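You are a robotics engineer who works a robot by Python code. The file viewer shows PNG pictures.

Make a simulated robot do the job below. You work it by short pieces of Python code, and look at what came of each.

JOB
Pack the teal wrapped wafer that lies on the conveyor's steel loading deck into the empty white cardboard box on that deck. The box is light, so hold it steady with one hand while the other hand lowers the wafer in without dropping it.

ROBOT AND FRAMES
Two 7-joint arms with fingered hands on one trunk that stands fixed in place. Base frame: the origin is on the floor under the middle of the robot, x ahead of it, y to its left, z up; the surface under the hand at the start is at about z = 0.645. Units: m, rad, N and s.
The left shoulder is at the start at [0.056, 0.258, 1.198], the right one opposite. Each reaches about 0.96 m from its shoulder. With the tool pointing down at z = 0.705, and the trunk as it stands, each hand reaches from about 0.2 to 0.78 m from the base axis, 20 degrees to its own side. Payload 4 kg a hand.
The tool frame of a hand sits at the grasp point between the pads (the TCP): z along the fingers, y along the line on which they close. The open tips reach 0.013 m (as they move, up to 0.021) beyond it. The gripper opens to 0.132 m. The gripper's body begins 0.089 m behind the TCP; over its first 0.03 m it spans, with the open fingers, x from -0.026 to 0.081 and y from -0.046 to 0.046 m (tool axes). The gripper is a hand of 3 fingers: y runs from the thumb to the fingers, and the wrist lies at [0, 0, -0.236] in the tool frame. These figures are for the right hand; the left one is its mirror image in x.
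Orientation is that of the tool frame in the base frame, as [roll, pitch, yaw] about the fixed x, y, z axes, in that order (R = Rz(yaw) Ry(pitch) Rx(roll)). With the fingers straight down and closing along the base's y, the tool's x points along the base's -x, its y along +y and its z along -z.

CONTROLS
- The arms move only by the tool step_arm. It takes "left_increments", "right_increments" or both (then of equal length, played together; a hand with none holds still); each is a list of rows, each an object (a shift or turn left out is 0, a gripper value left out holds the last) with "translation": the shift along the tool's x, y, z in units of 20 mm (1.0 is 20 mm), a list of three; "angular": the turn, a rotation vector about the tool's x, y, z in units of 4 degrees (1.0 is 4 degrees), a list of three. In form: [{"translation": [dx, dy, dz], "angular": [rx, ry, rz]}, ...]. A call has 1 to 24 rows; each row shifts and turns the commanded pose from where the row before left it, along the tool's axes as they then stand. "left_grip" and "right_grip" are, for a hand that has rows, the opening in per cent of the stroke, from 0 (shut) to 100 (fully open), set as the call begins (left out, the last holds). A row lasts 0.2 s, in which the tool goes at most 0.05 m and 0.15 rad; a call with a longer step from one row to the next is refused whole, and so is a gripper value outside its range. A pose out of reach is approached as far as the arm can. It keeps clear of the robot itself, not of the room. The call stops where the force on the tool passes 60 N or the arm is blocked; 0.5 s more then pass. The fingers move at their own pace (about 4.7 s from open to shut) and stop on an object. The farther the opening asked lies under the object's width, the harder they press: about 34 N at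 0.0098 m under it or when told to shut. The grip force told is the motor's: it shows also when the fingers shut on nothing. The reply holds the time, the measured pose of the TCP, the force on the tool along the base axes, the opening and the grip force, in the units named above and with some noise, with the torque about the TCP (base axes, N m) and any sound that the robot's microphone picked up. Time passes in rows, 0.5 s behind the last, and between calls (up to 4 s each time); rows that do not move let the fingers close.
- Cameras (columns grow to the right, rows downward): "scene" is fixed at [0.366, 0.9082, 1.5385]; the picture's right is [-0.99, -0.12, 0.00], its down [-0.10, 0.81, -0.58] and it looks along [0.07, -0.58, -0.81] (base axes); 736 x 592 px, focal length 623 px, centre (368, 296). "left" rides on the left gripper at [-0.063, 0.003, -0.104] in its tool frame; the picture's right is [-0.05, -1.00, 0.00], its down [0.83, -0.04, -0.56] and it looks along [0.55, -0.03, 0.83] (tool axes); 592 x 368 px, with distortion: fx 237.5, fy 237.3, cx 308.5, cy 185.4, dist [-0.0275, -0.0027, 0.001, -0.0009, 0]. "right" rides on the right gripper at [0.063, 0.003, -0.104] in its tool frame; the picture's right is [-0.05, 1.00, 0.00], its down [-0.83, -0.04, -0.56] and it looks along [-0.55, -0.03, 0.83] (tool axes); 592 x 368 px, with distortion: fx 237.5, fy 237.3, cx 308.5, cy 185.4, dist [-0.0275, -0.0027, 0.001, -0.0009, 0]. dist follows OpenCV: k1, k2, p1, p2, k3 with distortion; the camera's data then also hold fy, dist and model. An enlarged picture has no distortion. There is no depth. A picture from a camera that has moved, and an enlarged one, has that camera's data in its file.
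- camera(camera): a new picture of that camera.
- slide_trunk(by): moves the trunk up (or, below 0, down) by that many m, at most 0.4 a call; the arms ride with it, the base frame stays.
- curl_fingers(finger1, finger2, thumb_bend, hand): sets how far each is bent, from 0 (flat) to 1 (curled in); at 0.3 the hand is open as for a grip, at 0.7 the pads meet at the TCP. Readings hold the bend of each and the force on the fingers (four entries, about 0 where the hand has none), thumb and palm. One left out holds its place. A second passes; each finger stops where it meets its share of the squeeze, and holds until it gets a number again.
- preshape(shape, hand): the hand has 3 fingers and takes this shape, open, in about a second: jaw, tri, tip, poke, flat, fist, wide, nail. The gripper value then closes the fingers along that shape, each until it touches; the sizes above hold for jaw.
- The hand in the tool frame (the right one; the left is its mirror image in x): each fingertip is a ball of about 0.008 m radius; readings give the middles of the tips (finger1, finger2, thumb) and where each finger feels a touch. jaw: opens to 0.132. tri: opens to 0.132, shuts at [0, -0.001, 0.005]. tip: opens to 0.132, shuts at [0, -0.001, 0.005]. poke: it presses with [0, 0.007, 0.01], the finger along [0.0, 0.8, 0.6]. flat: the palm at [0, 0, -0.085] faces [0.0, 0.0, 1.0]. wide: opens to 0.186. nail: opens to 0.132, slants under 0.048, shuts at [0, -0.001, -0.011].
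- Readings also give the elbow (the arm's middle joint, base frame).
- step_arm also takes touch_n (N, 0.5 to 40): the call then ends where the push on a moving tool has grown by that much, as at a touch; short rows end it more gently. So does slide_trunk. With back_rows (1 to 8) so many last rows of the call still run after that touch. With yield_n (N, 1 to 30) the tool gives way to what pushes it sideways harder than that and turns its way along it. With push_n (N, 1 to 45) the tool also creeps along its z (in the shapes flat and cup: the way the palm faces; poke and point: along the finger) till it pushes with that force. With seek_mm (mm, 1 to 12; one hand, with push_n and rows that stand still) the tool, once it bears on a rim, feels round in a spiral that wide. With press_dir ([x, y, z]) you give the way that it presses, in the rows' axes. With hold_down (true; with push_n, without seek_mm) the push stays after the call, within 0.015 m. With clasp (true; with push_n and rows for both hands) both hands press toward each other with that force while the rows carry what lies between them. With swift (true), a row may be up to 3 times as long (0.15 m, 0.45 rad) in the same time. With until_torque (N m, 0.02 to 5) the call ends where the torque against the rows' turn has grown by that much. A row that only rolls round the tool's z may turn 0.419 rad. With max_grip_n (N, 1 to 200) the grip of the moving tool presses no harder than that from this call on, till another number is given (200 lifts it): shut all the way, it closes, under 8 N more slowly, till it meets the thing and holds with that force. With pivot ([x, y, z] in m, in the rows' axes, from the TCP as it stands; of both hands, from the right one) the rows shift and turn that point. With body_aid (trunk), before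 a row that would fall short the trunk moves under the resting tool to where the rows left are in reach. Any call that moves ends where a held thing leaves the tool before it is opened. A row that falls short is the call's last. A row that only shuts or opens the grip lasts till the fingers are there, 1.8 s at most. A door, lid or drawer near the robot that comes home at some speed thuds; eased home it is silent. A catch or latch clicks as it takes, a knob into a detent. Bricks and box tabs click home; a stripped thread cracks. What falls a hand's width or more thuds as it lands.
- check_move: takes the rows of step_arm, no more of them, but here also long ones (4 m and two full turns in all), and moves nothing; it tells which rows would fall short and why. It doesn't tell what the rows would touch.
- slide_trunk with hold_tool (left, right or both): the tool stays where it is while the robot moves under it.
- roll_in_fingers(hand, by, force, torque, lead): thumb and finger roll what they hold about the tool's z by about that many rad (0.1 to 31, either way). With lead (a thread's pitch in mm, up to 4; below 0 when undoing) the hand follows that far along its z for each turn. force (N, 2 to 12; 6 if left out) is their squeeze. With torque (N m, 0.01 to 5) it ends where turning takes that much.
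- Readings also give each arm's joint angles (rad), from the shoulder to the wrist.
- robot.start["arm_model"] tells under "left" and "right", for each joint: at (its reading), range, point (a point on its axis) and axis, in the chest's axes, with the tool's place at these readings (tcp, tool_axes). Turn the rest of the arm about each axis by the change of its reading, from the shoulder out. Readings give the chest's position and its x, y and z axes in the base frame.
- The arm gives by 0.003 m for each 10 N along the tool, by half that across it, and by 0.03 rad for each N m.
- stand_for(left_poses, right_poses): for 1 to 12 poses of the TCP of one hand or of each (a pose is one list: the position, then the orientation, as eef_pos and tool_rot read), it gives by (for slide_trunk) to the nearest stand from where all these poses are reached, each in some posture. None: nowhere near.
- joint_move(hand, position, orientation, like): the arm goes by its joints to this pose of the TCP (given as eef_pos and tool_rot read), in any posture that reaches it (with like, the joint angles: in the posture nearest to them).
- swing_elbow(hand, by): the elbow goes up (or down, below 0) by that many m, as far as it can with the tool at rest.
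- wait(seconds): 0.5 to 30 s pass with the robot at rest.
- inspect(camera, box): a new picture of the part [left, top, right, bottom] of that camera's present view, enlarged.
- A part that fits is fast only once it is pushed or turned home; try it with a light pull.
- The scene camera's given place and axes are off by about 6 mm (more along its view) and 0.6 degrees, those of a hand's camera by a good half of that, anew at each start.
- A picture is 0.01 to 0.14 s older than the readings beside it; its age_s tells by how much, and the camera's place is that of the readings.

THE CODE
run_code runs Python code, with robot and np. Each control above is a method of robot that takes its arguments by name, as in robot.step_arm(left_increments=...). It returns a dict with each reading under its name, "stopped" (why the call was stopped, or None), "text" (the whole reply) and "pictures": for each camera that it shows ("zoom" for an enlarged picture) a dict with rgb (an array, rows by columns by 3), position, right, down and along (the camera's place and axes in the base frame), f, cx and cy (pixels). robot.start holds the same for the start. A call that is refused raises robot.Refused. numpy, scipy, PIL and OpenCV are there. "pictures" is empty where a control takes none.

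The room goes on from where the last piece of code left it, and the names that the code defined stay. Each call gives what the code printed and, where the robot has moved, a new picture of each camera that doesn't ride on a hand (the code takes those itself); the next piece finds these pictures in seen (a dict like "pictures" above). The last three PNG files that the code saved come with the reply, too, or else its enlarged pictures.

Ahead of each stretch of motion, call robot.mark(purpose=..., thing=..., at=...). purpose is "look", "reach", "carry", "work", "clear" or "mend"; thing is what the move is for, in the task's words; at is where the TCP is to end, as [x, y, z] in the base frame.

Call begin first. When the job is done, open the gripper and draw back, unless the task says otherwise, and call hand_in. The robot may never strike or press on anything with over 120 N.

Request:
begin()

```text
The code runs in /workdir/runs/start0.
time: 0.0
left_eef_pos: [0.3259, 0.3648, 1.1101]
left_tool_rot: [-3.14, 0.0, 3.141]
left_ft_force: [-0.2, 0.2, 0.4]
left_ft_torque: [-0.01, -0.03, 0.0]
left_finger_gap: 0.1318
left_grip_force: 0.2
left_shape: jaw
left_bend: [0.3, 0.3, 0.3]
left_finger forces: [0.0, 0.0, 0.0, 0.0, 0.0, 0.0]
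left_fingertips: [[-0.0126, 0.0736, 0.0051], [0.0127, 0.074, 0.0048], [-0.0003, -0.0741, 0.0039]]
left_joint angles: [0.737, 1.927, -0.286, 2.227, -1.133, 1.649, -1.051]
left_elbow: [0.0197, 0.5783, 1.3047]
right_eef_pos: [0.5721, 0.0253, 1.0344]
right_tool_rot: [-3.141, -0.002, 3.14]
right_ft_force: [-0.9, -0.7, -0.7]
right_ft_torque: [0.02, 0.01, 0.01]
right_finger_gap: 0.1317
right_grip_force: 0.0
right_shape: jaw
right_bend: [0.3, 0.3, 0.3]
right_finger forces: [0.0, 0.1, 0.1, 0.0, 0.0, 0.0]
right_fingertips: [[0.0115, 0.0746, 0.0048], [-0.0118, 0.0742, 0.005], [0.0006, -0.0755, 0.0035]]
right_joint angles: [1.55, 0.202, -1.203, 1.593, 1.41, -1.904, -0.236]
right_elbow: [0.3905, -0.2994, 1.1579]
trunk travel left (down, up): [-0.231, 0.231]
chest position: [0.0191, 0.0023, 1.2019]
chest axes: [[0.9901, -0.0003, -0.1402], [0.0, 1.0, -0.0018], [0.1402, 0.0018, 0.9901]]
at 0 s; pictures: scene
```

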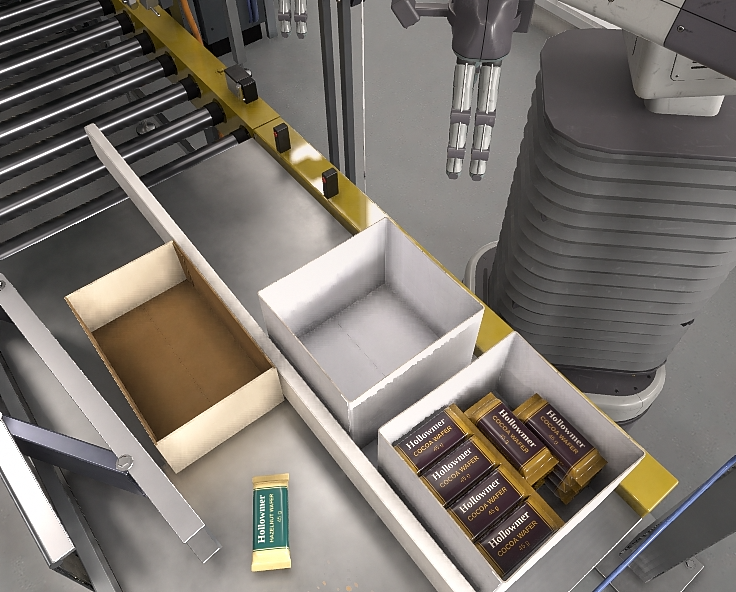

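```python
import numpy as np, cv2
from PIL import Image
print(robot.start.keys())
s=robot.start['pictures']['scene']
print({k:v for k,v in s.items() if k!='rgb'})
P={}
for c in ['scene','left','right']:
    r=robot.camera(camera=c)
    P[c]=r['pictures'][c]
    print({k:v for k,v in P[c].items() if k!='rgb'})
    im=Image.fromarray(P[c]['rgb']); im=im.resize((im.width*2,im.height*2),Image.LANCZOS); im.save(f'{c}0.png')
print(robot.start['arm_model'])
```

```text
dict_keys(['stopped', 'text', 'time', 'left_eef_pos', 'left_tool_rot', 'left_ft_force', 'left_ft_torque', 'left_finger_gap', 'left_grip_force', 'left_shape', 'left_bend', 'left_finger forces', 'left_fingertips', 'left_joint angles', 'left_elbow', 'right_eef_pos', 'right_tool_rot', 'right_ft_force', 'right_ft_torque', 'right_finger_gap', 'right_grip_force', 'right_shape', 'right_bend', 'right_finger forces', 'right_fingertips', 'right_joint angles', 'right_elbow', 'trunk travel left (down, up)', 'chest position', 'chest axes', 'pictures', 'arm_model'])
{'position': array([0.366 , 0.9082, 1.5385]), 'right': array([-0.9924, -0.1232,  0.    ]), 'down': array([-0.1001,  0.8063, -0.583 ]), 'along': array([ 0.0719, -0.5786, -0.8124]), 'f': 622.8, 'cx': 368.0, 'cy': 296.0, 'age_s': 0.039}
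{'position': array([0.366 , 0.9082, 1.5385]), 'right': array([-0.9924, -0.1232,  0.    ]), 'down': array([-0.1001,  0.8063, -0.583 ]), 'along': array([ 0.0719, -0.5786, -0.8124]), 'f': 622.8, 'cx': 368.0, 'cy': 296.0, 'age_s': 0.039}
{'position': array([0.3888, 0.3717, 1.2143]), 'right': array([ 5.280e-02, -9.986e-01,  2.000e-04]), 'down': array([-0.8301, -0.0438,  0.5559]), 'along': array([-0.5551, -0.0296, -0.8312]), 'f': 237.5, 'cx': 308.5, 'cy': 185.4, 'fy': 237.3, 'dist': array([-0.0275, -0.0027,  0.001 , -0.0009,  0.    ]), 'model': 'radial', 'age_s': 0.046}
{'position': array([0.5094, 0.0284, 1.1377]), 'right': array([ 5.440e-02,  9.985e-01, -4.000e-04]), 'down': array([ 0.8309, -0.045 ,  0.5546]), 'along': array([ 0.5538, -0.0305, -0.8322]), 'f': 237.5, 'cx': 308.5, 'cy': 185.4, 'fy': 237.3, 'dist': array([-0.0275, -0.0027,  0.001 , -0.0009,  0.    ]), 'model': 'radial', 'age_s': 0.04}
{'left': {'at': [0.7367, 1.92615, -0.28641, 2.22774, -1.13324, 1.64881, -1.05086], 'range': [[-1.15192, 2.96706], [-0.40143, 2.56563], [-2.56563, 2.56563], [0.03491, 2.51327], [-2.86234, 2.86234], [-2.00713, 2.00713], [-3.00197, 3.00197]], 'point': [[0.0359, 0.1825, 0.0008], [0.0358, 0.256, 0.0009], [0.0119, 0.3515, 0.0273], [-0.016, 0.5773, 0.103], [0.096, 0.5436, 0.1419], [0.2782, 0.3618, 0.1877], [0.2861, 0.3619, 0.1333]], 'axis': [[0.0003, -1.0, -0.0018], [0.7384, -0.001, 0.6744], [0.2349, -0.937, -0.2586], [0.3978, 0.3354, -0.854], [-0.8457, 0.4949, -0.1996], [0.4907, 0.8682, 0.0734], [-0.143, -0.0028, 0.9897]], 'slides': [False, False, False, False, False, False, False], 'tcp': [0.312, 0.3624, -0.0462], 'tool_axes': [[-0.9897, -0.0007, -0.1431], [-0.0011, 1.0, 0.0027], [0.143, 0.0028, -0.9897]]}, 'right': {'at': [1.54915, 0.20281, -1.20236, 1.59418, 1.41075, -1.90485, -0.23527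], 'range': [[-1.15192, 2.96706], [-0.40143, 2.56563], [-2.56563, 2.56563], [0.03491, 2.51327], [-2.86234, 2.86234], [-2.00713, 2.00713], [-3.00197, 3.00197]], 'point': [[0.0359, -0.1868, 0.0002], [0.036, -0.2603, 0.0], [0.1358, -0.2808, -0.0018], [0.3747, -0.2999, 0.0051], [0.4261, -0.1962, 0.0476], [0.5322, 0.0209, 0.1474], [0.5401, 0.021, 0.093]], 'axis': [[0.0003, -1.0, -0.0018], [-0.0182, 0.0018, -0.9998], [0.9794, -0.2012, -0.0182], [-0.0555, -0.3544, 0.9334], [0.1714, 0.9176, 0.3586], [0.9622, -0.234, 0.139], [0.1436, 0.0026, -0.9896]], 'slides': [False, False, False, False, False, False, False], 'tcp': [0.5662, 0.0215, -0.0865], 'tool_axes': [[-0.9896, 0.0009, -0.1436], [0.0005, 1.0, 0.0027], [0.1436, 0.0026, -0.9896]]}}
at 0 s; pictures: scene0.png, left0.png, right0.png
```

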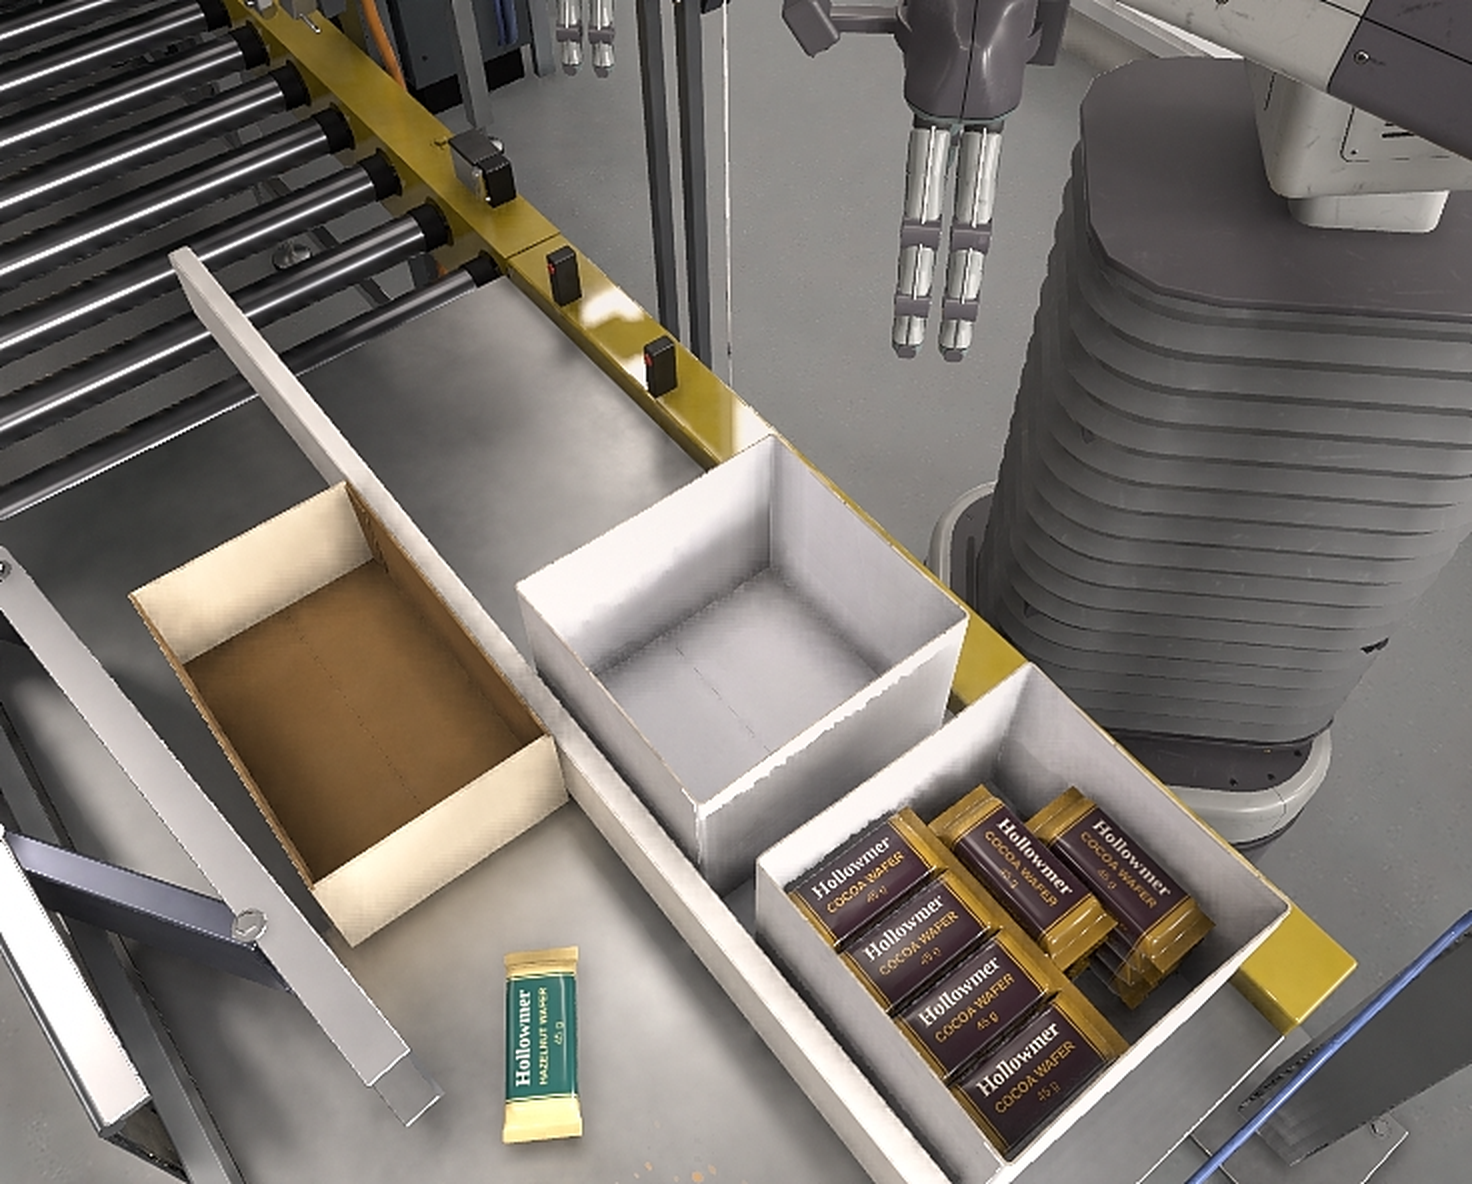

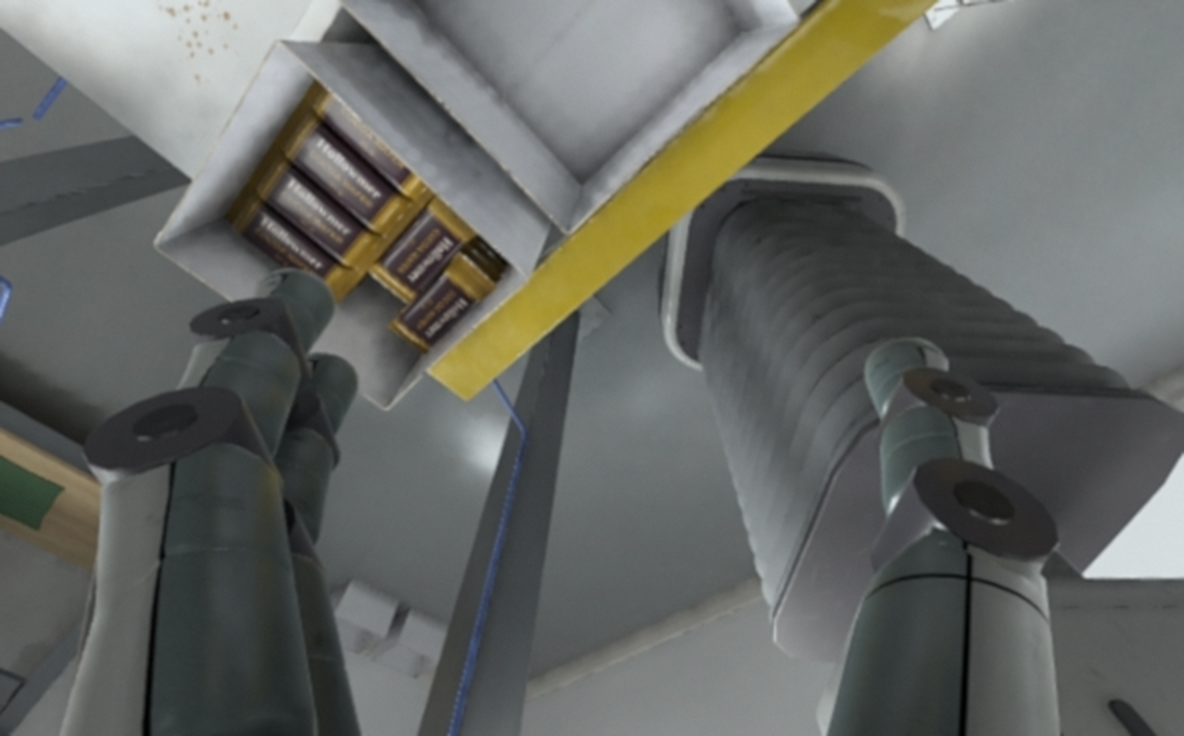

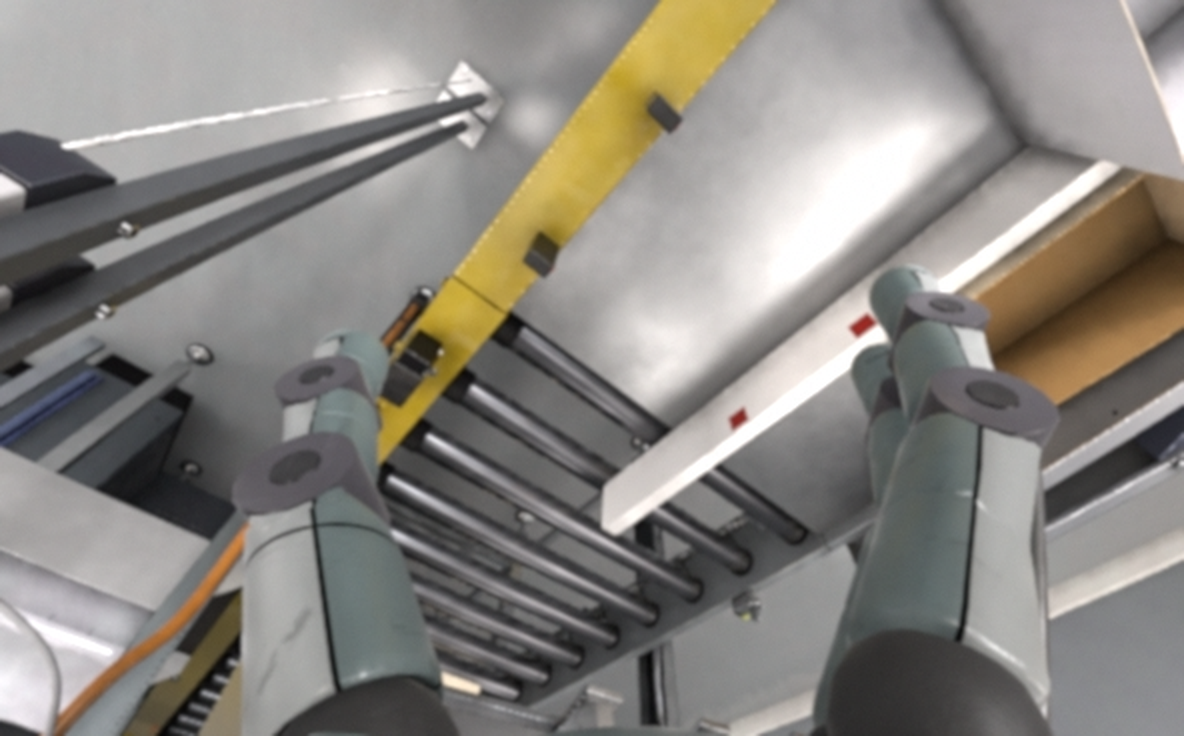

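```python
Z={}
for n,b in [('wafer',[210,455,340,585]),('box',[240,200,500,460]),('guide',[0,380,260,592])]:
    r=robot.inspect(camera='scene',box=b)
    Z[n]=r['pictures']['zoom']
    print(n,Z[n]['rgb'].shape,{k:v for k,v in Z[n].items() if k!='rgb'})
    Image.fromarray(Z[n]['rgb']).save(f'z_{n}.png')
```

```text
wafer (592, 736, 3) {'position': array([0.366 , 0.9082, 1.5385]), 'right': array([-0.9924, -0.1232,  0.    ]), 'down': array([-0.1001,  0.8063, -0.583 ]), 'along': array([ 0.0719, -0.5786, -0.8124]), 'f': 2836.1, 'cx': 791.5, 'cy': -724.1, 'age_s': 0.039}
box (592, 736, 3) {'position': array([0.366 , 0.9082, 1.5385]), 'right': array([-0.9924, -0.1232,  0.    ]), 'down': array([-0.1001,  0.8063, -0.583 ]), 'along': array([ 0.0719, -0.5786, -0.8124]), 'f': 1418.1, 'cx': 363.4, 'cy': 218.6, 'age_s': 0.039}
guide (592, 736, 3) {'position': array([0.366 , 0.9082, 1.5385]), 'right': array([-0.9924, -0.1232,  0.    ]), 'down': array([-0.1001,  0.8063, -0.583 ]), 'along': array([ 0.0719, -0.5786, -0.8124]), 'f': 1739.1, 'cx': 1027.6, 'cy': -234.6, 'age_s': 0.039}
at 0 s; pictures: z_wafer.png, z_box.png, z_guide.png
```

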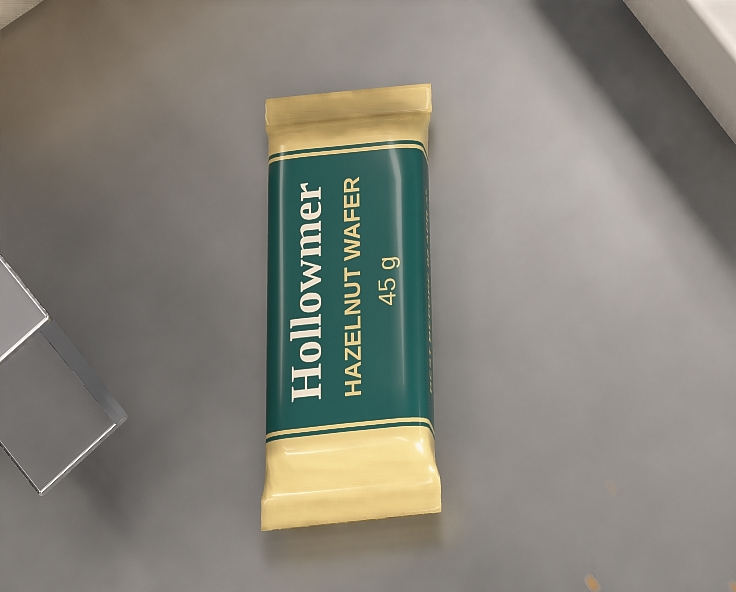

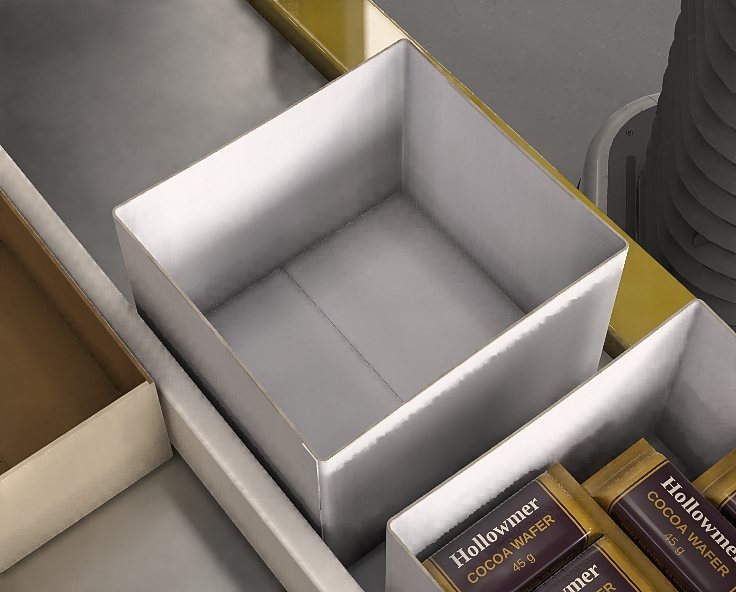

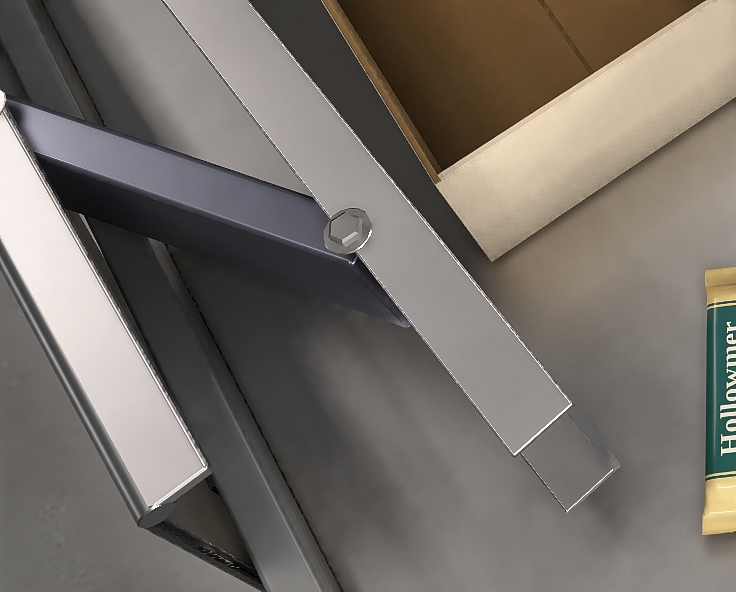

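```python
np.set_printoptions(precision=4,suppress=True)
def ray(p,u,v):
    if 'dist' in p and p['dist'] is not None:
        K=np.array([[p['f'],0,p['cx']],[0,p.get('fy',p['f']),p['cy']],[0,0,1]])
        x,y=cv2.undistortPoints(np.array([[[u,v]]],float),K,np.array(p['dist']))[0,0]
    else:
        x=(u-p['cx'])/p['f'];y=(v-p['cy'])/p['f']
    d=p['right']*x+p['down']*y+p['along']
    return np.array(p['position']),d/np.linalg.norm(d)
def onz(p,u,v,z):
    o,d=ray(p,u,v);return o+d*(z-o[2])/d[2]
def tri(*obs):
    A=np.zeros((3,3));b=np.zeros(3);R=[ray(*o) for o in obs]
    for o,d in R:
        M=np.eye(3)-np.outer(d,d);A+=M;b+=M@o
    X=np.linalg.solve(A,b)
    return X,[round(float(np.linalg.norm(np.cross(X-o,d))),4) for o,d in R]
def proj(p,X):
    q=np.array(X)-p['position'];x=q@p['right']/(q@p['along']);y=q@p['down']/(q@p['along'])
    if 'dist' in p:
        k1,k2,p1,p2,k3=p['dist'];r2=x*x+y*y;s=1+k1*r2+k2*r2*r2
        x,y=x*s+2*p1*x*y+p2*(r2+2*x*x),y*s+p1*(r2+2*y*y)+2*p2*x*y
    return np.array([p['cx']+p['f']*x,p['cy']+p.get('fy',p['f'])*y])
B=Z['box']
print('near-robot left corner',tri((B,628,246),(P['left'],568/2,233/2)))
print('near-robot right corner',tri((B,406,39),(P['left'],800/2,20/2)))
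print('far right corner',tri((B,113,210),(P['right'],1183/2,165/2)))
print('floor corner',tri((B,401,191),(P['left'],745/2,32/2)))
print('filled box corners',tri((P['scene'],1030/2,663/2),(P['left'],528/2,277/2)),tri((P['scene'],1290/2,905/2),(P['left'],386/2,409/2)),tri((P['scene'],757/2,858/2),(P['left'],279/2,42/2)),tri((P['scene'],1005/2,1163/2),(P['left'],156/2,244/2)))
print('rail end',tri((P['scene'],1357/2,963/2),(P['left'],467/2,400/2)))
print('divider end',tri((P['scene'],171/2,254/2),(P['right'],617/2,534/2)),tri((P['scene'],187/2,248/2),(P['right'],603/2,524/2)))
print('deck corner',tri((P['scene'],505/2,277/2),(P['right'],513/2,345/2)))
for z in [0.645,0.655,0.665]:
    print(z,[onz(Z['wafer'],u,v,z) for u,v in [(265,99),(431,83),(441,512),(261,531)]])
for n,c,b in [('l','left',[150,0,420,170]),('r','right',[430,0,592,130])]:
    r=robot.inspect(camera=c,box=b);Z[n]=r['pictures']['zoom'];Image.fromarray(Z[n]['rgb']).save(f'z_{n}.png')
```

```text
near-robot left corner (array([0.2666, 0.4051, 0.8317]), [0.0006, 0.0006])
near-robot right corner (array([0.4182, 0.2517, 0.83  ]), [0.0003, 0.0003])
far right corner (array([0.584 , 0.4051, 0.8133]), [0.004, 0.004])
floor corner (array([0.4183, 0.248 , 0.6534]), [0.0003, 0.0003])
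filled box corners (array([0.2259, 0.4392, 0.8323]), [0.0003, 0.0003]) (array([0.0759, 0.5917, 0.8342]), [0.0002, 0.0002]) (array([0.3903, 0.6002, 0.8321]), [0.0012, 0.0012]) (array([0.2422, 0.7537, 0.831 ]), [0.0004, 0.0004])
rail end (array([-0.027 ,  0.561 ,  0.6823]), [0.0, 0.0])
divider end (array([ 1.0388, -0.0008,  0.7353]), [0.0012, 0.0012]) (array([ 1.0316, -0.0196,  0.7263]), [0.0032, 0.0032])
deck corner (array([ 0.7551, -0.0993,  0.6702]), [0.0206, 0.0206])
0.645 [array([0.5727, 0.6154, 0.645 ]), array([0.5209, 0.6036, 0.645 ]), array([0.4924, 0.7306, 0.645 ]), array([0.544 , 0.7423, 0.645 ])]
0.655 [array([0.5704, 0.6186, 0.655 ]), array([0.5191, 0.607 , 0.655 ]), array([0.491 , 0.7326, 0.655 ]), array([0.542 , 0.7442, 0.655 ])]
0.665 [array([0.5681, 0.6219, 0.665 ]), array([0.5174, 0.6104, 0.665 ]), array([0.4896, 0.7346, 0.665 ]), array([0.54 , 0.746, 0.665])]
at 0 s; pictures: z_l.png, z_r.png
```

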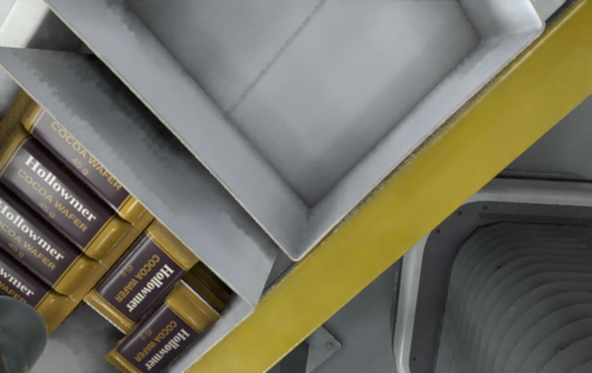

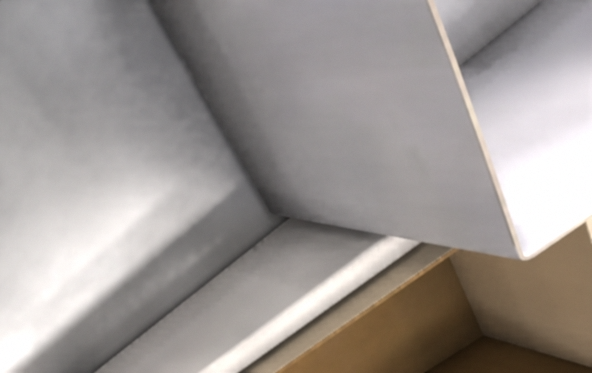

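```python
print('far right top',tri((B,113,210),(Z['r'],523,259)))
print('near left top',tri((B,628,246),(Z['l'],297,261)))
print('near right top',tri((B,406,39),(Z['l'],544,27)))
print('far right bottom',tri((B,137,312),(Z['r'],275,213)))
print('floor near right',tri((B,401,191),(Z['l'],483,38)))
for n,(u,v) in dict(NL=(628,246),NR=(406,39),FR=(113,210),FL=(322,461)).items():
    print(n,onz(B,u,v,0.831))
print('floor',onz(B,401,191,0.649),onz(Z['l'],308,208,0.649),onz(Z['l'],483,38,0.649), onz(Z['r'],275,213,0.645))
S=P['scene']
# brown box
print('brown bottom',onz(S,352/2,946/2,0.645),onz(S,567/2,803/2,0.645))
for z in [0.72,0.74,0.76,0.78,0.8]:
    print(z,onz(S,313/2,888/2,z),onz(S,552/2,735/2,z),onz(S,131/2,596/2,z),onz(S,346/2,482/2,z))
print('guide end')
G=Z['guide']
for z in [0.66,0.7,0.75,0.8,0.85]:
    print(z,[onz(G,u,v,z) for u,v in [(571,405),(516,456),(620,466),(568,512),(348,230),(207,467),(150,515)]])
print('divider',[onz(S,u/2,v/2,0.73) for u,v in [(171,254),(555,735),(935,1183)]])
print('divider foot',[onz(S,u/2,v/2,0.645) for u,v in [(570,800),(890,1183)]])
```

```text
far right top (array([0.5879, 0.4087, 0.8196]), [0.0016, 0.0016])
near left top (array([0.266 , 0.4043, 0.8309]), [0.0011, 0.0011])
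near right top (array([0.418 , 0.2527, 0.8311]), [0.0005, 0.0005])
far right bottom (array([0.5899, 0.3935, 0.6724]), [0.0038, 0.0038])
floor near right (array([0.419 , 0.2515, 0.6583]), [0.0008, 0.0008])
NL [0.267  0.4048 0.831 ]
NR [0.4185 0.2526 0.831 ]
FR [0.5827 0.4169 0.831 ]
FL [0.431  0.5691 0.831 ]
floor [0.4188 0.2447 0.649 ] [0.2643 0.4075 0.649 ] [0.4203 0.2495 0.649 ] [0.5906 0.4141 0.645 ]
brown bottom [0.6852 0.6237 0.645 ] [0.5519 0.4911 0.645 ]
0.72 [0.6975 0.6111 0.72  ] [0.5587 0.4727 0.72  ] [0.9225 0.3893 0.72  ] [0.7871 0.2507 0.72  ]
0.74 [0.6894 0.6184 0.74  ] [0.554  0.4834 0.74  ] [0.9089 0.402  0.74  ] [0.7768 0.2668 0.74  ]
0.76 [0.6813 0.6256 0.76  ] [0.5493 0.494  0.76  ] [0.8953 0.4147 0.76  ] [0.7665 0.2828 0.76  ]
0.78 [0.6732 0.6329 0.78  ] [0.5446 0.5047 0.78  ] [0.8817 0.4274 0.78  ] [0.7562 0.2989 0.78  ]
0.8 [0.6651 0.6402 0.8   ] [0.5399 0.5153 0.8   ] [0.8681 0.4401 0.8   ] [0.7459 0.315  0.8   ]
guide end
0.66 [array([0.6189, 0.6946, 0.66  ]), array([0.6387, 0.7212, 0.66  ]), array([0.5876, 0.7195, 0.66  ]), array([0.6067, 0.743 , 0.66  ]), array([0.7589, 0.6223, 0.66  ]), array([0.7851, 0.7445, 0.66  ]), array([0.8034, 0.7687, 0.66  ])]
0.7 [array([0.6074, 0.7043, 0.7   ]), array([0.6263, 0.7297, 0.7   ]), array([0.5775, 0.7281, 0.7   ]), array([0.5958, 0.7505, 0.7   ]), array([0.741 , 0.6353, 0.7   ]), array([0.766, 0.752, 0.7  ]), array([0.7834, 0.7751, 0.7   ])]
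0.75 [array([0.593 , 0.7164, 0.75  ]), array([0.6108, 0.7404, 0.75  ]), array([0.5649, 0.7389, 0.75  ]), array([0.5821, 0.7599, 0.75  ]), array([0.7186, 0.6516, 0.75  ]), array([0.7422, 0.7613, 0.75  ]), array([0.7585, 0.783 , 0.75  ])]
0.8 [array([0.5786, 0.7286, 0.8   ]), array([0.5953, 0.751 , 0.8   ]), array([0.5523, 0.7496, 0.8   ]), array([0.5684, 0.7693, 0.8   ]), array([0.6963, 0.6679, 0.8   ]), array([0.7183, 0.7706, 0.8   ]), array([0.7337, 0.7909, 0.8   ])]
0.85 [array([0.5642, 0.7408, 0.85  ]), array([0.5797, 0.7617, 0.85  ]), array([0.5397, 0.7603, 0.85  ]), array([0.5547, 0.7787, 0.85  ]), array([0.6739, 0.6841, 0.85  ]), array([0.6945, 0.7799, 0.85  ]), array([0.7088, 0.7989, 0.85  ])]
divider [array([ 1.0447, -0.0082,  0.73  ]), array([0.5541, 0.4778, 0.73  ]), array([0.2664, 0.748 , 0.73  ])]
divider foot [array([0.5501, 0.4883, 0.645 ]), array([0.2854, 0.7349, 0.645 ])]
at 0 s; pictures: none, as the robot has not moved
```

```python
from scipy.spatial.transform import Rotation as Rot, Slerp
from scipy.interpolate import CubicSpline, PchipInterpolator
def Rof(rpy): return Rot.from_euler('xyz',rpy).as_matrix()
def rpy(R): return Rot.from_matrix(R).as_euler('xyz').tolist()
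def Rdown(xdeg,tilt_y=0,tilt_x=0):
    a=np.radians(xdeg);x=np.array([np.cos(a),np.sin(a),0]);z=np.array([0,0,-1.]);y=np.cross(z,x)
    return np.c_[x,y,z]@Rot.from_rotvec([0,np.radians(tilt_y),0]).as_matrix()@Rot.from_rotvec([np.radians(tilt_x),0,0]).as_matrix()
def rows_from(poses):
    out=[]
    for (p0,R0),(p1,R1) in zip(poses[:-1],poses[1:]):
        out.append({'translation':(R0.T@(p1-p0)/0.02).tolist(),'angular':(np.degrees(Rot.from_matrix(R0.T@R1).as_rotvec())/4).tolist()})
    return out
def ease(n,ramp=0.25):
    t=np.linspace(0,1,2001);v=np.minimum(1,np.minimum(t,1-t)/ramp);v=np.sin(v*np.pi/2)+0.02
    s=np.cumsum(v);s=(s-s[0])/(s[-1]-s[0]);return np.interp(np.linspace(0,1,n+1),t,s)
def bez(pts,m=400):
    t=np.linspace(0,1,m)[:,None];P_=[np.array(p,float)[None] for p in pts]
    while len(P_)>1:P_=[(1-t)*a+t*b for a,b in zip(P_[:-1],P_[1:])]
    return P_[0]
def path(curve,R0,R1,n,rs=(0,1)):
    L=np.r_[0,np.cumsum(np.linalg.norm(np.diff(curve,axis=0),axis=1))]+np.arange(len(curve))*1e-12;s=ease(n)
    sl=Slerp([0,1],Rot.from_matrix([R0,R1]))
    return [(np.array([np.interp(si*L[-1],L,curve[:,k]) for k in range(3)]),sl(np.clip((si-rs[0])/(rs[1]-rs[0]),0,1)).as_matrix()) for si in s]
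def pose(r,h): return np.array(r[h+'_eef_pos']),Rof(r[h+'_tool_rot'])
def mx(rows): return max(np.linalg.norm(r['translation'])*0.02 for r in rows),max(np.radians(np.linalg.norm(r['angular'])*4) for r in rows)
U=np.array([1,1,0])/2**.5;V=np.array([-1,1,0])/2**.5
NL,NR,FR,FL=[onz(B,u,v,0.831) for u,v in [(628,246),(406,39),(113,210),(322,461)]]
C=(NL+NR+FR+FL)/4
st=robot.start
pl,Rl=pose(st,'left');pr,Rr=pose(st,'right')
W=np.array([0.5306,0.6756,0.66])
RlA=Rdown(102.6);RlB=Rdown(282.6)
gR=NR+0.065*U+[0,0,-0.02]
RrT=Rdown(225,-25)
print(RrT,gR)
for nm,R_ in [('A',RlA),('B',RlB)]:
    print(nm,robot.check_move(left_increments=rows_from([(pl,Rl),(W+[0,0,0.16],R_),(W,R_),(W+[0,0,0.22],R_),(np.r_[C[:2],0.88],R_),(np.r_[C[:2],0.665],R_)]))['text'])
    print(robot.stand_for(left_poses=[list(W)+rpy(R_),[C[0],C[1],0.665]+rpy(R_)],right_poses=[list(gR)+rpy(RrT)])['text'])
for t in [0,-15,-25,-35]:
    R_=Rdown(225,t)
    print(t,robot.check_move(right_increments=rows_from([(pr,Rr),(gR+[0,0,0.07],R_),(gR,R_)]))['text'])
# hand dimensions from scene picture
def ony(p,u,v,y):
    o,d=ray(p,u,v);return o+d*(y-o[1])/d[1]
for u,v in [(780,20),(810,58),(838,40),(1062,10),(1058,65),(905,100),(1022,100)]:
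    print((u,v),Rl.T@(ony(S,u/2,v/2,0.3648)-pl))
print('tips predicted',[proj(S,pl+Rl@np.array(t))*2 for t in st['left_fingertips']],[proj(S,pr+Rr@np.array(t))*2 for t in st['right_fingertips']])
```

```text
[[-0.6409 -0.7071  0.2988]
 [-0.6409  0.7071  0.2988]
 [-0.4226  0.     -0.9063]] [0.4644 0.2985 0.811 ]
A left hand would fall short: row 1, 2, 3, 4 (row 1: joint 7 at its end (1 is at the shoulder); short by 0.055 m and 0.157 rad; another posture of the arm reaches the last pose; with body_aid the robot looks for a place from which the rows are in reach)
left fingertips at the last pose, as now bent (base frame): [[0.499, 0.417, 0.662], [0.493, 0.44, 0.662], [0.351, 0.396, 0.662]]
by: -0.2
B every row is in reach
left fingertips at the last pose, as now bent (base frame): [[0.349, 0.408, 0.661], [0.354, 0.385, 0.661], [0.497, 0.429, 0.663]]
by: -0.2
0 right hand would fall short: row 1, 2 (row 1: joint 2 at its end (1 is at the shoulder); short by 0.032 m and 0.07 rad; no clear posture reaches the last pose from here; it does with the tool turned by [0.262, 0.0, 0.0] rad about the base axes; with body_aid the robot looks for a place from which the rows are in reach)
right fingertips at the last pose, as now bent (base frame): [[0.403, 0.341, 0.808], [0.42, 0.358, 0.808], [0.517, 0.244, 0.809]]
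-15 every row is in reach
right fingertips at the last pose, as now bent (base frame): [[0.404, 0.342, 0.805], [0.42, 0.359, 0.811], [0.517, 0.245, 0.809]]
-25 every row is in reach
right fingertips at the last pose, as now bent (base frame): [[0.405, 0.344, 0.803], [0.42, 0.359, 0.813], [0.518, 0.246, 0.809]]
-35 every row is in reach
right fingertips at the last pose, as now bent (base frame): [[0.406, 0.345, 0.802], [0.42, 0.359, 0.815], [0.518, 0.246, 0.81]]
(780, 20) [-0.0873 -0.0001 -0.1179]
(810, 58) [-0.0727 -0.0001 -0.1003]
(838, 40) [-0.0602 -0.0001 -0.1102]
(1062, 10) [ 0.0375 -0.0002 -0.1313]
(1058, 65) [ 0.0412 -0.0002 -0.1053]
(905, 100) [-0.0263 -0.0001 -0.0822]
(1022, 100) [ 0.0283 -0.0002 -0.0866]
tips predicted [array([906.4409, 345.2049]), array([957.4268, 349.6998]), array([940.1215, 164.8503])] [array([605.6837,  70.8539]), array([573.9689,  68.5623]), array([627.2079, -39.1691])]
at 0 s; pictures: scene
```

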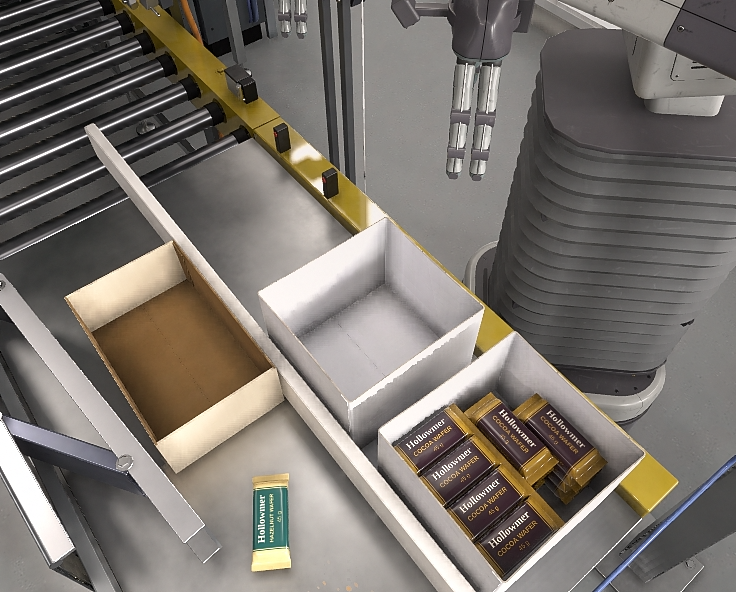

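```python
from scipy.optimize import least_squares
AM=st['arm_model']
def fk(h,q,cp=None,cR=None):
    m=AM[h];T=np.eye(4);pts=[]
    cp=np.array(st['chest position']) if cp is None else cp
    cR=np.array(st['chest axes']).T if cR is None else cR
    for i in range(7):
        p=np.array(m['point'][i]);a=np.array(m['axis'][i]);a=a/np.linalg.norm(a)
        pts.append(cp+cR@(T[:3,:3]@p+T[:3,3]))
        Ri=Rot.from_rotvec(a*(q[i]-m['at'][i])).as_matrix();Ti=np.eye(4);Ti[:3,:3]=Ri;Ti[:3,3]=p-Ri@p;T=T@Ti
    return cp+cR@(T[:3,:3]@np.array(m['tcp'])+T[:3,3]),cR@T[:3,:3]@np.array(m['tool_axes']).T,pts
print(fk('left',st['left_joint angles'])[:2],fk('left',st['left_joint angles'])[2][3])
def ik(h,p,R,q0,dz=0):
    lo,hi=np.array(AM[h]['range']).T;q0=np.clip(q0,lo+1e-3,hi-1e-3)
    def f(q):
        a,b,_=fk(h,q,np.array(st['chest position'])+[0,0,dz]);return np.r_[(a-p)*10,Rot.from_matrix(b@R.T).as_rotvec()*2,(q-q0)*0.02]
    s=least_squares(f,q0,bounds=(lo,hi));return s.x,np.linalg.norm(s.fun[:3])/10
def sim(h,poses,q,dz=0):
    for p,R in poses:q,e=ik(h,p,R,np.array(q),dz)
    print(h,dz,poses[-1][0],q,round(e,4),'elbow',fk(h,q)[2][3]+[0,0,dz]);return q
for dz in [0,-0.1]:
    q=sim('left',path(bez([pl,W+[0,0,.4],W]),Rl,RlB,15,(0,.7)),st['left_joint angles'],dz)
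    q=sim('left',path(bez([W,W+[0,0,.3],[.425,.415,.96],[.425,.415,.665]]),RlB,Rdown(270),12),q,dz)
    sim('right',path(bez([pr,gR+[0,0,.15],gR]),Rr,RrT,12,(0,.7)),st['right_joint angles'],dz)
print(robot.stand_for(left_poses=[list(W)+rpy(RlB)])['text'],robot.stand_for(left_poses=[[C[0],C[1],0.665]+rpy(RlB)])['text'],robot.stand_for(right_poses=[list(gR)+rpy(RrT)])['text'])
print(robot.check_move(left_increments=rows_from([(pl,Rl),(W+[0,0,0.16],RlB),(W+[0.005,0.005,-0.012],RlB)]))['text'])
```

```text
(array([0.3217, 0.3648, 1.1122]), array([[-1.    , -0.0016,  0.0035],
       [-0.0015,  1.    ,  0.0014],
       [-0.0036,  0.0015, -1.    ]])) [0.0175 0.5797 1.3053]
left 0 [0.5306 0.6756 0.66  ] [-1.1519  2.3262 -0.2363  1.2316  0.2054  0.3981 -0.8032] 0.0478 elbow [0.2818 0.5106 1.2312]
left 0 [0.425 0.415 0.665] [-1.0829  2.555  -0.1342  1.7155 -0.4078  0.1588 -0.1939] 0.0 elbow [0.3289 0.4498 1.2644]
right 0 [0.4644 0.2985 0.811 ] [ 1.2913 -0.2283 -1.7385  1.4023  0.8129 -1.1868 -0.5712] 0.0 elbow [ 0.3487 -0.151   1.0615]
left -0.1 [0.5306 0.6756 0.66  ] [-1.1519  2.3161 -0.165   0.9516 -0.06    0.8084 -0.5757] 0.0003 elbow [0.281  0.5114 1.1305]
left -0.1 [0.425 0.415 0.665] [-0.7456  2.5486 -0.2436  1.8832 -0.5742  0.2951 -0.0638] 0.0 elbow [0.2885 0.4544 1.2499]
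right -0.1 [0.4644 0.2985 0.811 ] [ 1.4552 -0.215  -1.6271  1.5235  0.9578 -1.3145 -0.5592] 0.0 elbow [ 0.369  -0.1549  1.0143]
by: -0.2 by: 0.0 by: -0.1
every row is in reach
left fingertips at the last pose, as now bent (base frame): [[0.459, 0.678, 0.645], [0.465, 0.655, 0.645], [0.607, 0.699, 0.646]]
at 0 s; pictures: scene
```

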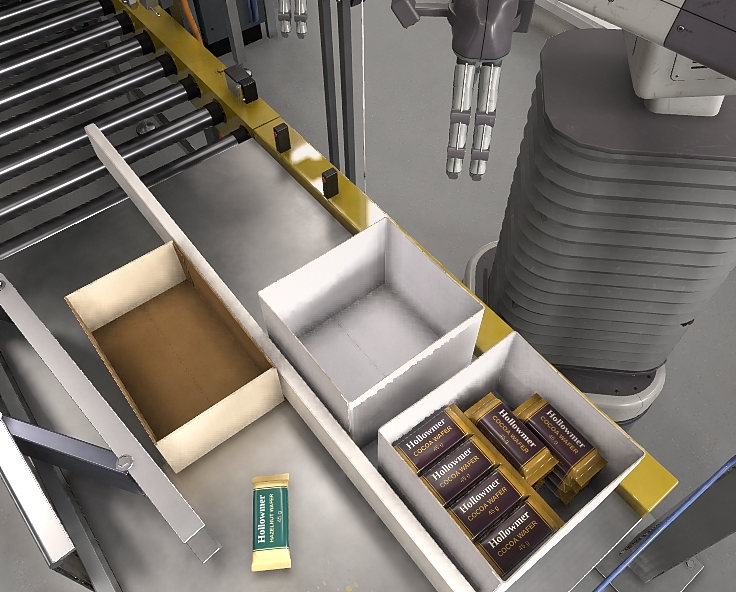

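```python
print('post foot',onz(P['right'],240,50,0),onz(P['right'],232,63,0))
for z in [0.6,0.7,0.8,0.9]:
    print(z,onz(P['right'],31,73,z),onz(P['right'],7,65,z),onz(P['right'],0,125,z))
print(onz(P['right'],233,40,0))
print(tri((P['right'],31,73),(S,362,0)))
```

```text
post foot [ 0.5661 -0.2635  0.    ] [ 0.6132 -0.3083  0.    ]
0.6 [ 0.5422 -0.5729  0.6   ] [ 0.5208 -0.6191  0.6   ] [ 0.6465 -0.7377  0.6   ]
0.7 [ 0.5361 -0.4611  0.7   ] [ 0.5187 -0.4987  0.7   ] [ 0.621  -0.5952  0.7   ]
0.8 [ 0.53   -0.3492  0.8   ] [ 0.5165 -0.3783  0.8   ] [ 0.5955 -0.4527  0.8   ]
0.9 [ 0.5239 -0.2374  0.9   ] [ 0.5144 -0.2578  0.9   ] [ 0.57   -0.3103  0.9   ]
[ 0.5278 -0.2849  0.    ]
(array([ 0.5223, -0.2417,  0.897 ]), [0.0019, 0.0019])
at 0 s; pictures: none, as the robot has not moved
```

```python
for n,c,b in [('post','right',[0,20,200,200]),('post2','scene',[280,0,420,100])]:
    r=robot.inspect(camera=c,box=b);Z[n]=r['pictures']['zoom'];Image.fromarray(Z[n]['rgb']).save(f'z_{n}.png')
```

```text
at 0 s; pictures: z_post.png, z_post2.png
```

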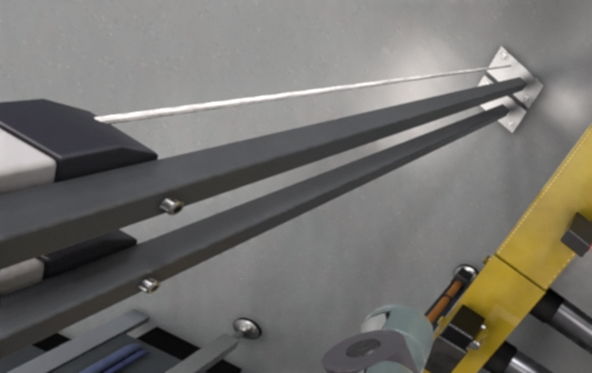

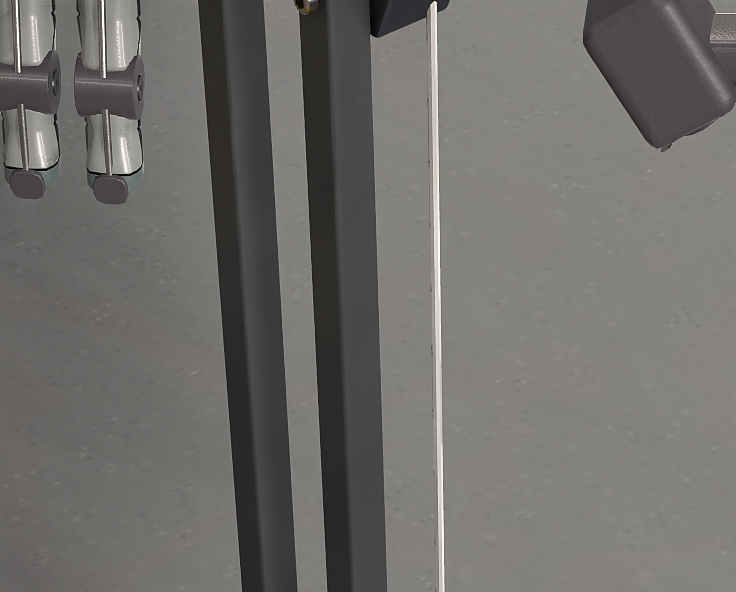

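```python
preL=np.array([W[0],W[1],0.82]);preR=gR-0.065*RrT[:,2]
pathL=path(bez([pl,[0.46,0.58,1.08],preL+[0,0,0.16],preL]),Rl,RlB,22,(0,0.92))
pathR=path(bez([pr,[0.50,0.17,1.03],preR-0.11*RrT[:,2],preR]),Rr,RrT,22,(0,0.9))
rl,rr=rows_from(pathL),rows_from(pathR)
print(mx(rl),mx(rr))
print(robot.check_move(left_increments=rl,right_increments=rr)['text'])
for z in [0.64,0.62,0.60]:
    print(z,robot.check_move(left_increments=rows_from([pathL[0],pathL[8],pathL[14],pathL[-1],(np.array([W[0],W[1],z]),RlB)]),right_increments=rows_from([pathR[0],pathR[8],pathR[14],pathR[-1],(gR,RrT)]))['text'])
```

```text
(np.float64(0.028921276727281644), np.float64(0.10768464320084735)) (np.float64(0.019903706689424663), np.float64(0.055019993526985604))
every row is in reach
left fingertips at the last pose, as now bent (base frame): [[0.454, 0.672, 0.817], [0.459, 0.649, 0.817], [0.602, 0.693, 0.818]]
right fingertips at the last pose, as now bent (base frame): [[0.385, 0.324, 0.862], [0.401, 0.339, 0.872], [0.498, 0.226, 0.868]]
0.64 every row is in reach
left fingertips at the last pose, as now bent (base frame): [[0.454, 0.673, 0.637], [0.46, 0.649, 0.637], [0.602, 0.694, 0.638]]
right fingertips at the last pose, as now bent (base frame): [[0.405, 0.343, 0.803], [0.42, 0.359, 0.813], [0.518, 0.246, 0.809]]
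0.62 every row is in reach
left fingertips at the last pose, as now bent (base frame): [[0.454, 0.673, 0.617], [0.46, 0.649, 0.617], [0.602, 0.694, 0.618]]
right fingertips at the last pose, as now bent (base frame): [[0.405, 0.343, 0.803], [0.42, 0.359, 0.813], [0.518, 0.246, 0.809]]
0.6 left hand would fall short: row 4 (row 4: joint 4 at its end (1 is at the shoulder); short by 0.022 m and 0.0 rad; another posture of the arm reaches the last pose; with body_aid the robot looks for a place from which the rows are in reach)
left fingertips at the last pose, as now bent (base frame): [[0.454, 0.673, 0.597], [0.46, 0.649, 0.597], [0.602, 0.694, 0.598]]
right fingertips at the last pose, as now bent (base frame): [[0.405, 0.343, 0.803], [0.42, 0.359, 0.813], [0.518, 0.246, 0.809]]
at 0 s; pictures: scene
```

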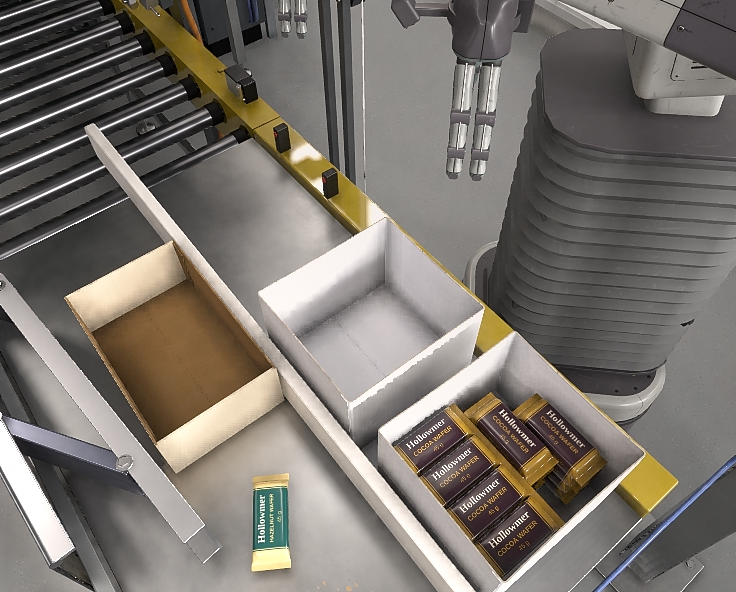

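```python
def show(r):
    print('stopped',r['stopped'],'t',r['time'])
    for h in ['left','right']:
        print(h,*[f"{k}={r[h+'_'+k]}" for k in ['eef_pos','tool_rot','ft_force','finger_gap','grip_force','finger forces','fingertips','joint angles','elbow']])
    print('chest',r['chest position'])
def snap(c,name,k=2):
    p=robot.camera(camera=c)['pictures'][c];im=Image.fromarray(p['rgb']);im.resize((im.width*k,im.height*k),Image.LANCZOS).save(name+'.png');return p
robot.mark(purpose='reach',thing='teal wrapped wafer (left hand) and empty white cardboard box (right hand)',at=[float(W[0]),float(W[1]),0.66])
r=robot.step_arm(left_increments=rl,right_increments=rr,left_grip=57,right_grip=30)
show(r)
S1=snap('scene','s1');L1=snap('left','l1');R1=snap('right','r1')
```

```text
stopped None t 5.7
left eef_pos=[0.5283, 0.677, 0.8218] tool_rot=[3.139, -0.004, -1.35] ft_force=[-0.3, 0.5, -0.7] finger_gap=0.0741 grip_force=0.0 finger forces=[0.1, 0.0, 0.0, 0.0, 0.0, 0.0] fingertips=[[-0.0119, 0.0451, 0.0052], [0.0121, 0.0452, 0.0051], [-0.0002, -0.0477, 0.0042]] joint angles=[-0.99, 2.042, 0.272, 0.97, -0.796, 1.019, -0.274] elbow=[0.2129, 0.555, 1.2385]
right eef_pos=[0.4426, 0.2767, 0.8707] tool_rot=[3.14, 0.436, -2.356] ft_force=[1.0, 0.4, 0.8] finger_gap=0.0403 grip_force=0.0 finger forces=[0.1, 0.0, 0.1, 0.0, 0.0, 0.0] fingertips=[[0.0122, 0.0285, 0.0044], [-0.0119, 0.0282, 0.0048], [-0.0003, -0.0285, 0.0038]] joint angles=[1.435, -0.14, -1.717, 1.651, 0.899, -1.274, -0.461] elbow=[0.376, -0.1823, 1.1048]
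chest [0.0211, 0.005, 1.2026]
at 6 s; pictures: scene, s1.png, l1.png, r1.png
```

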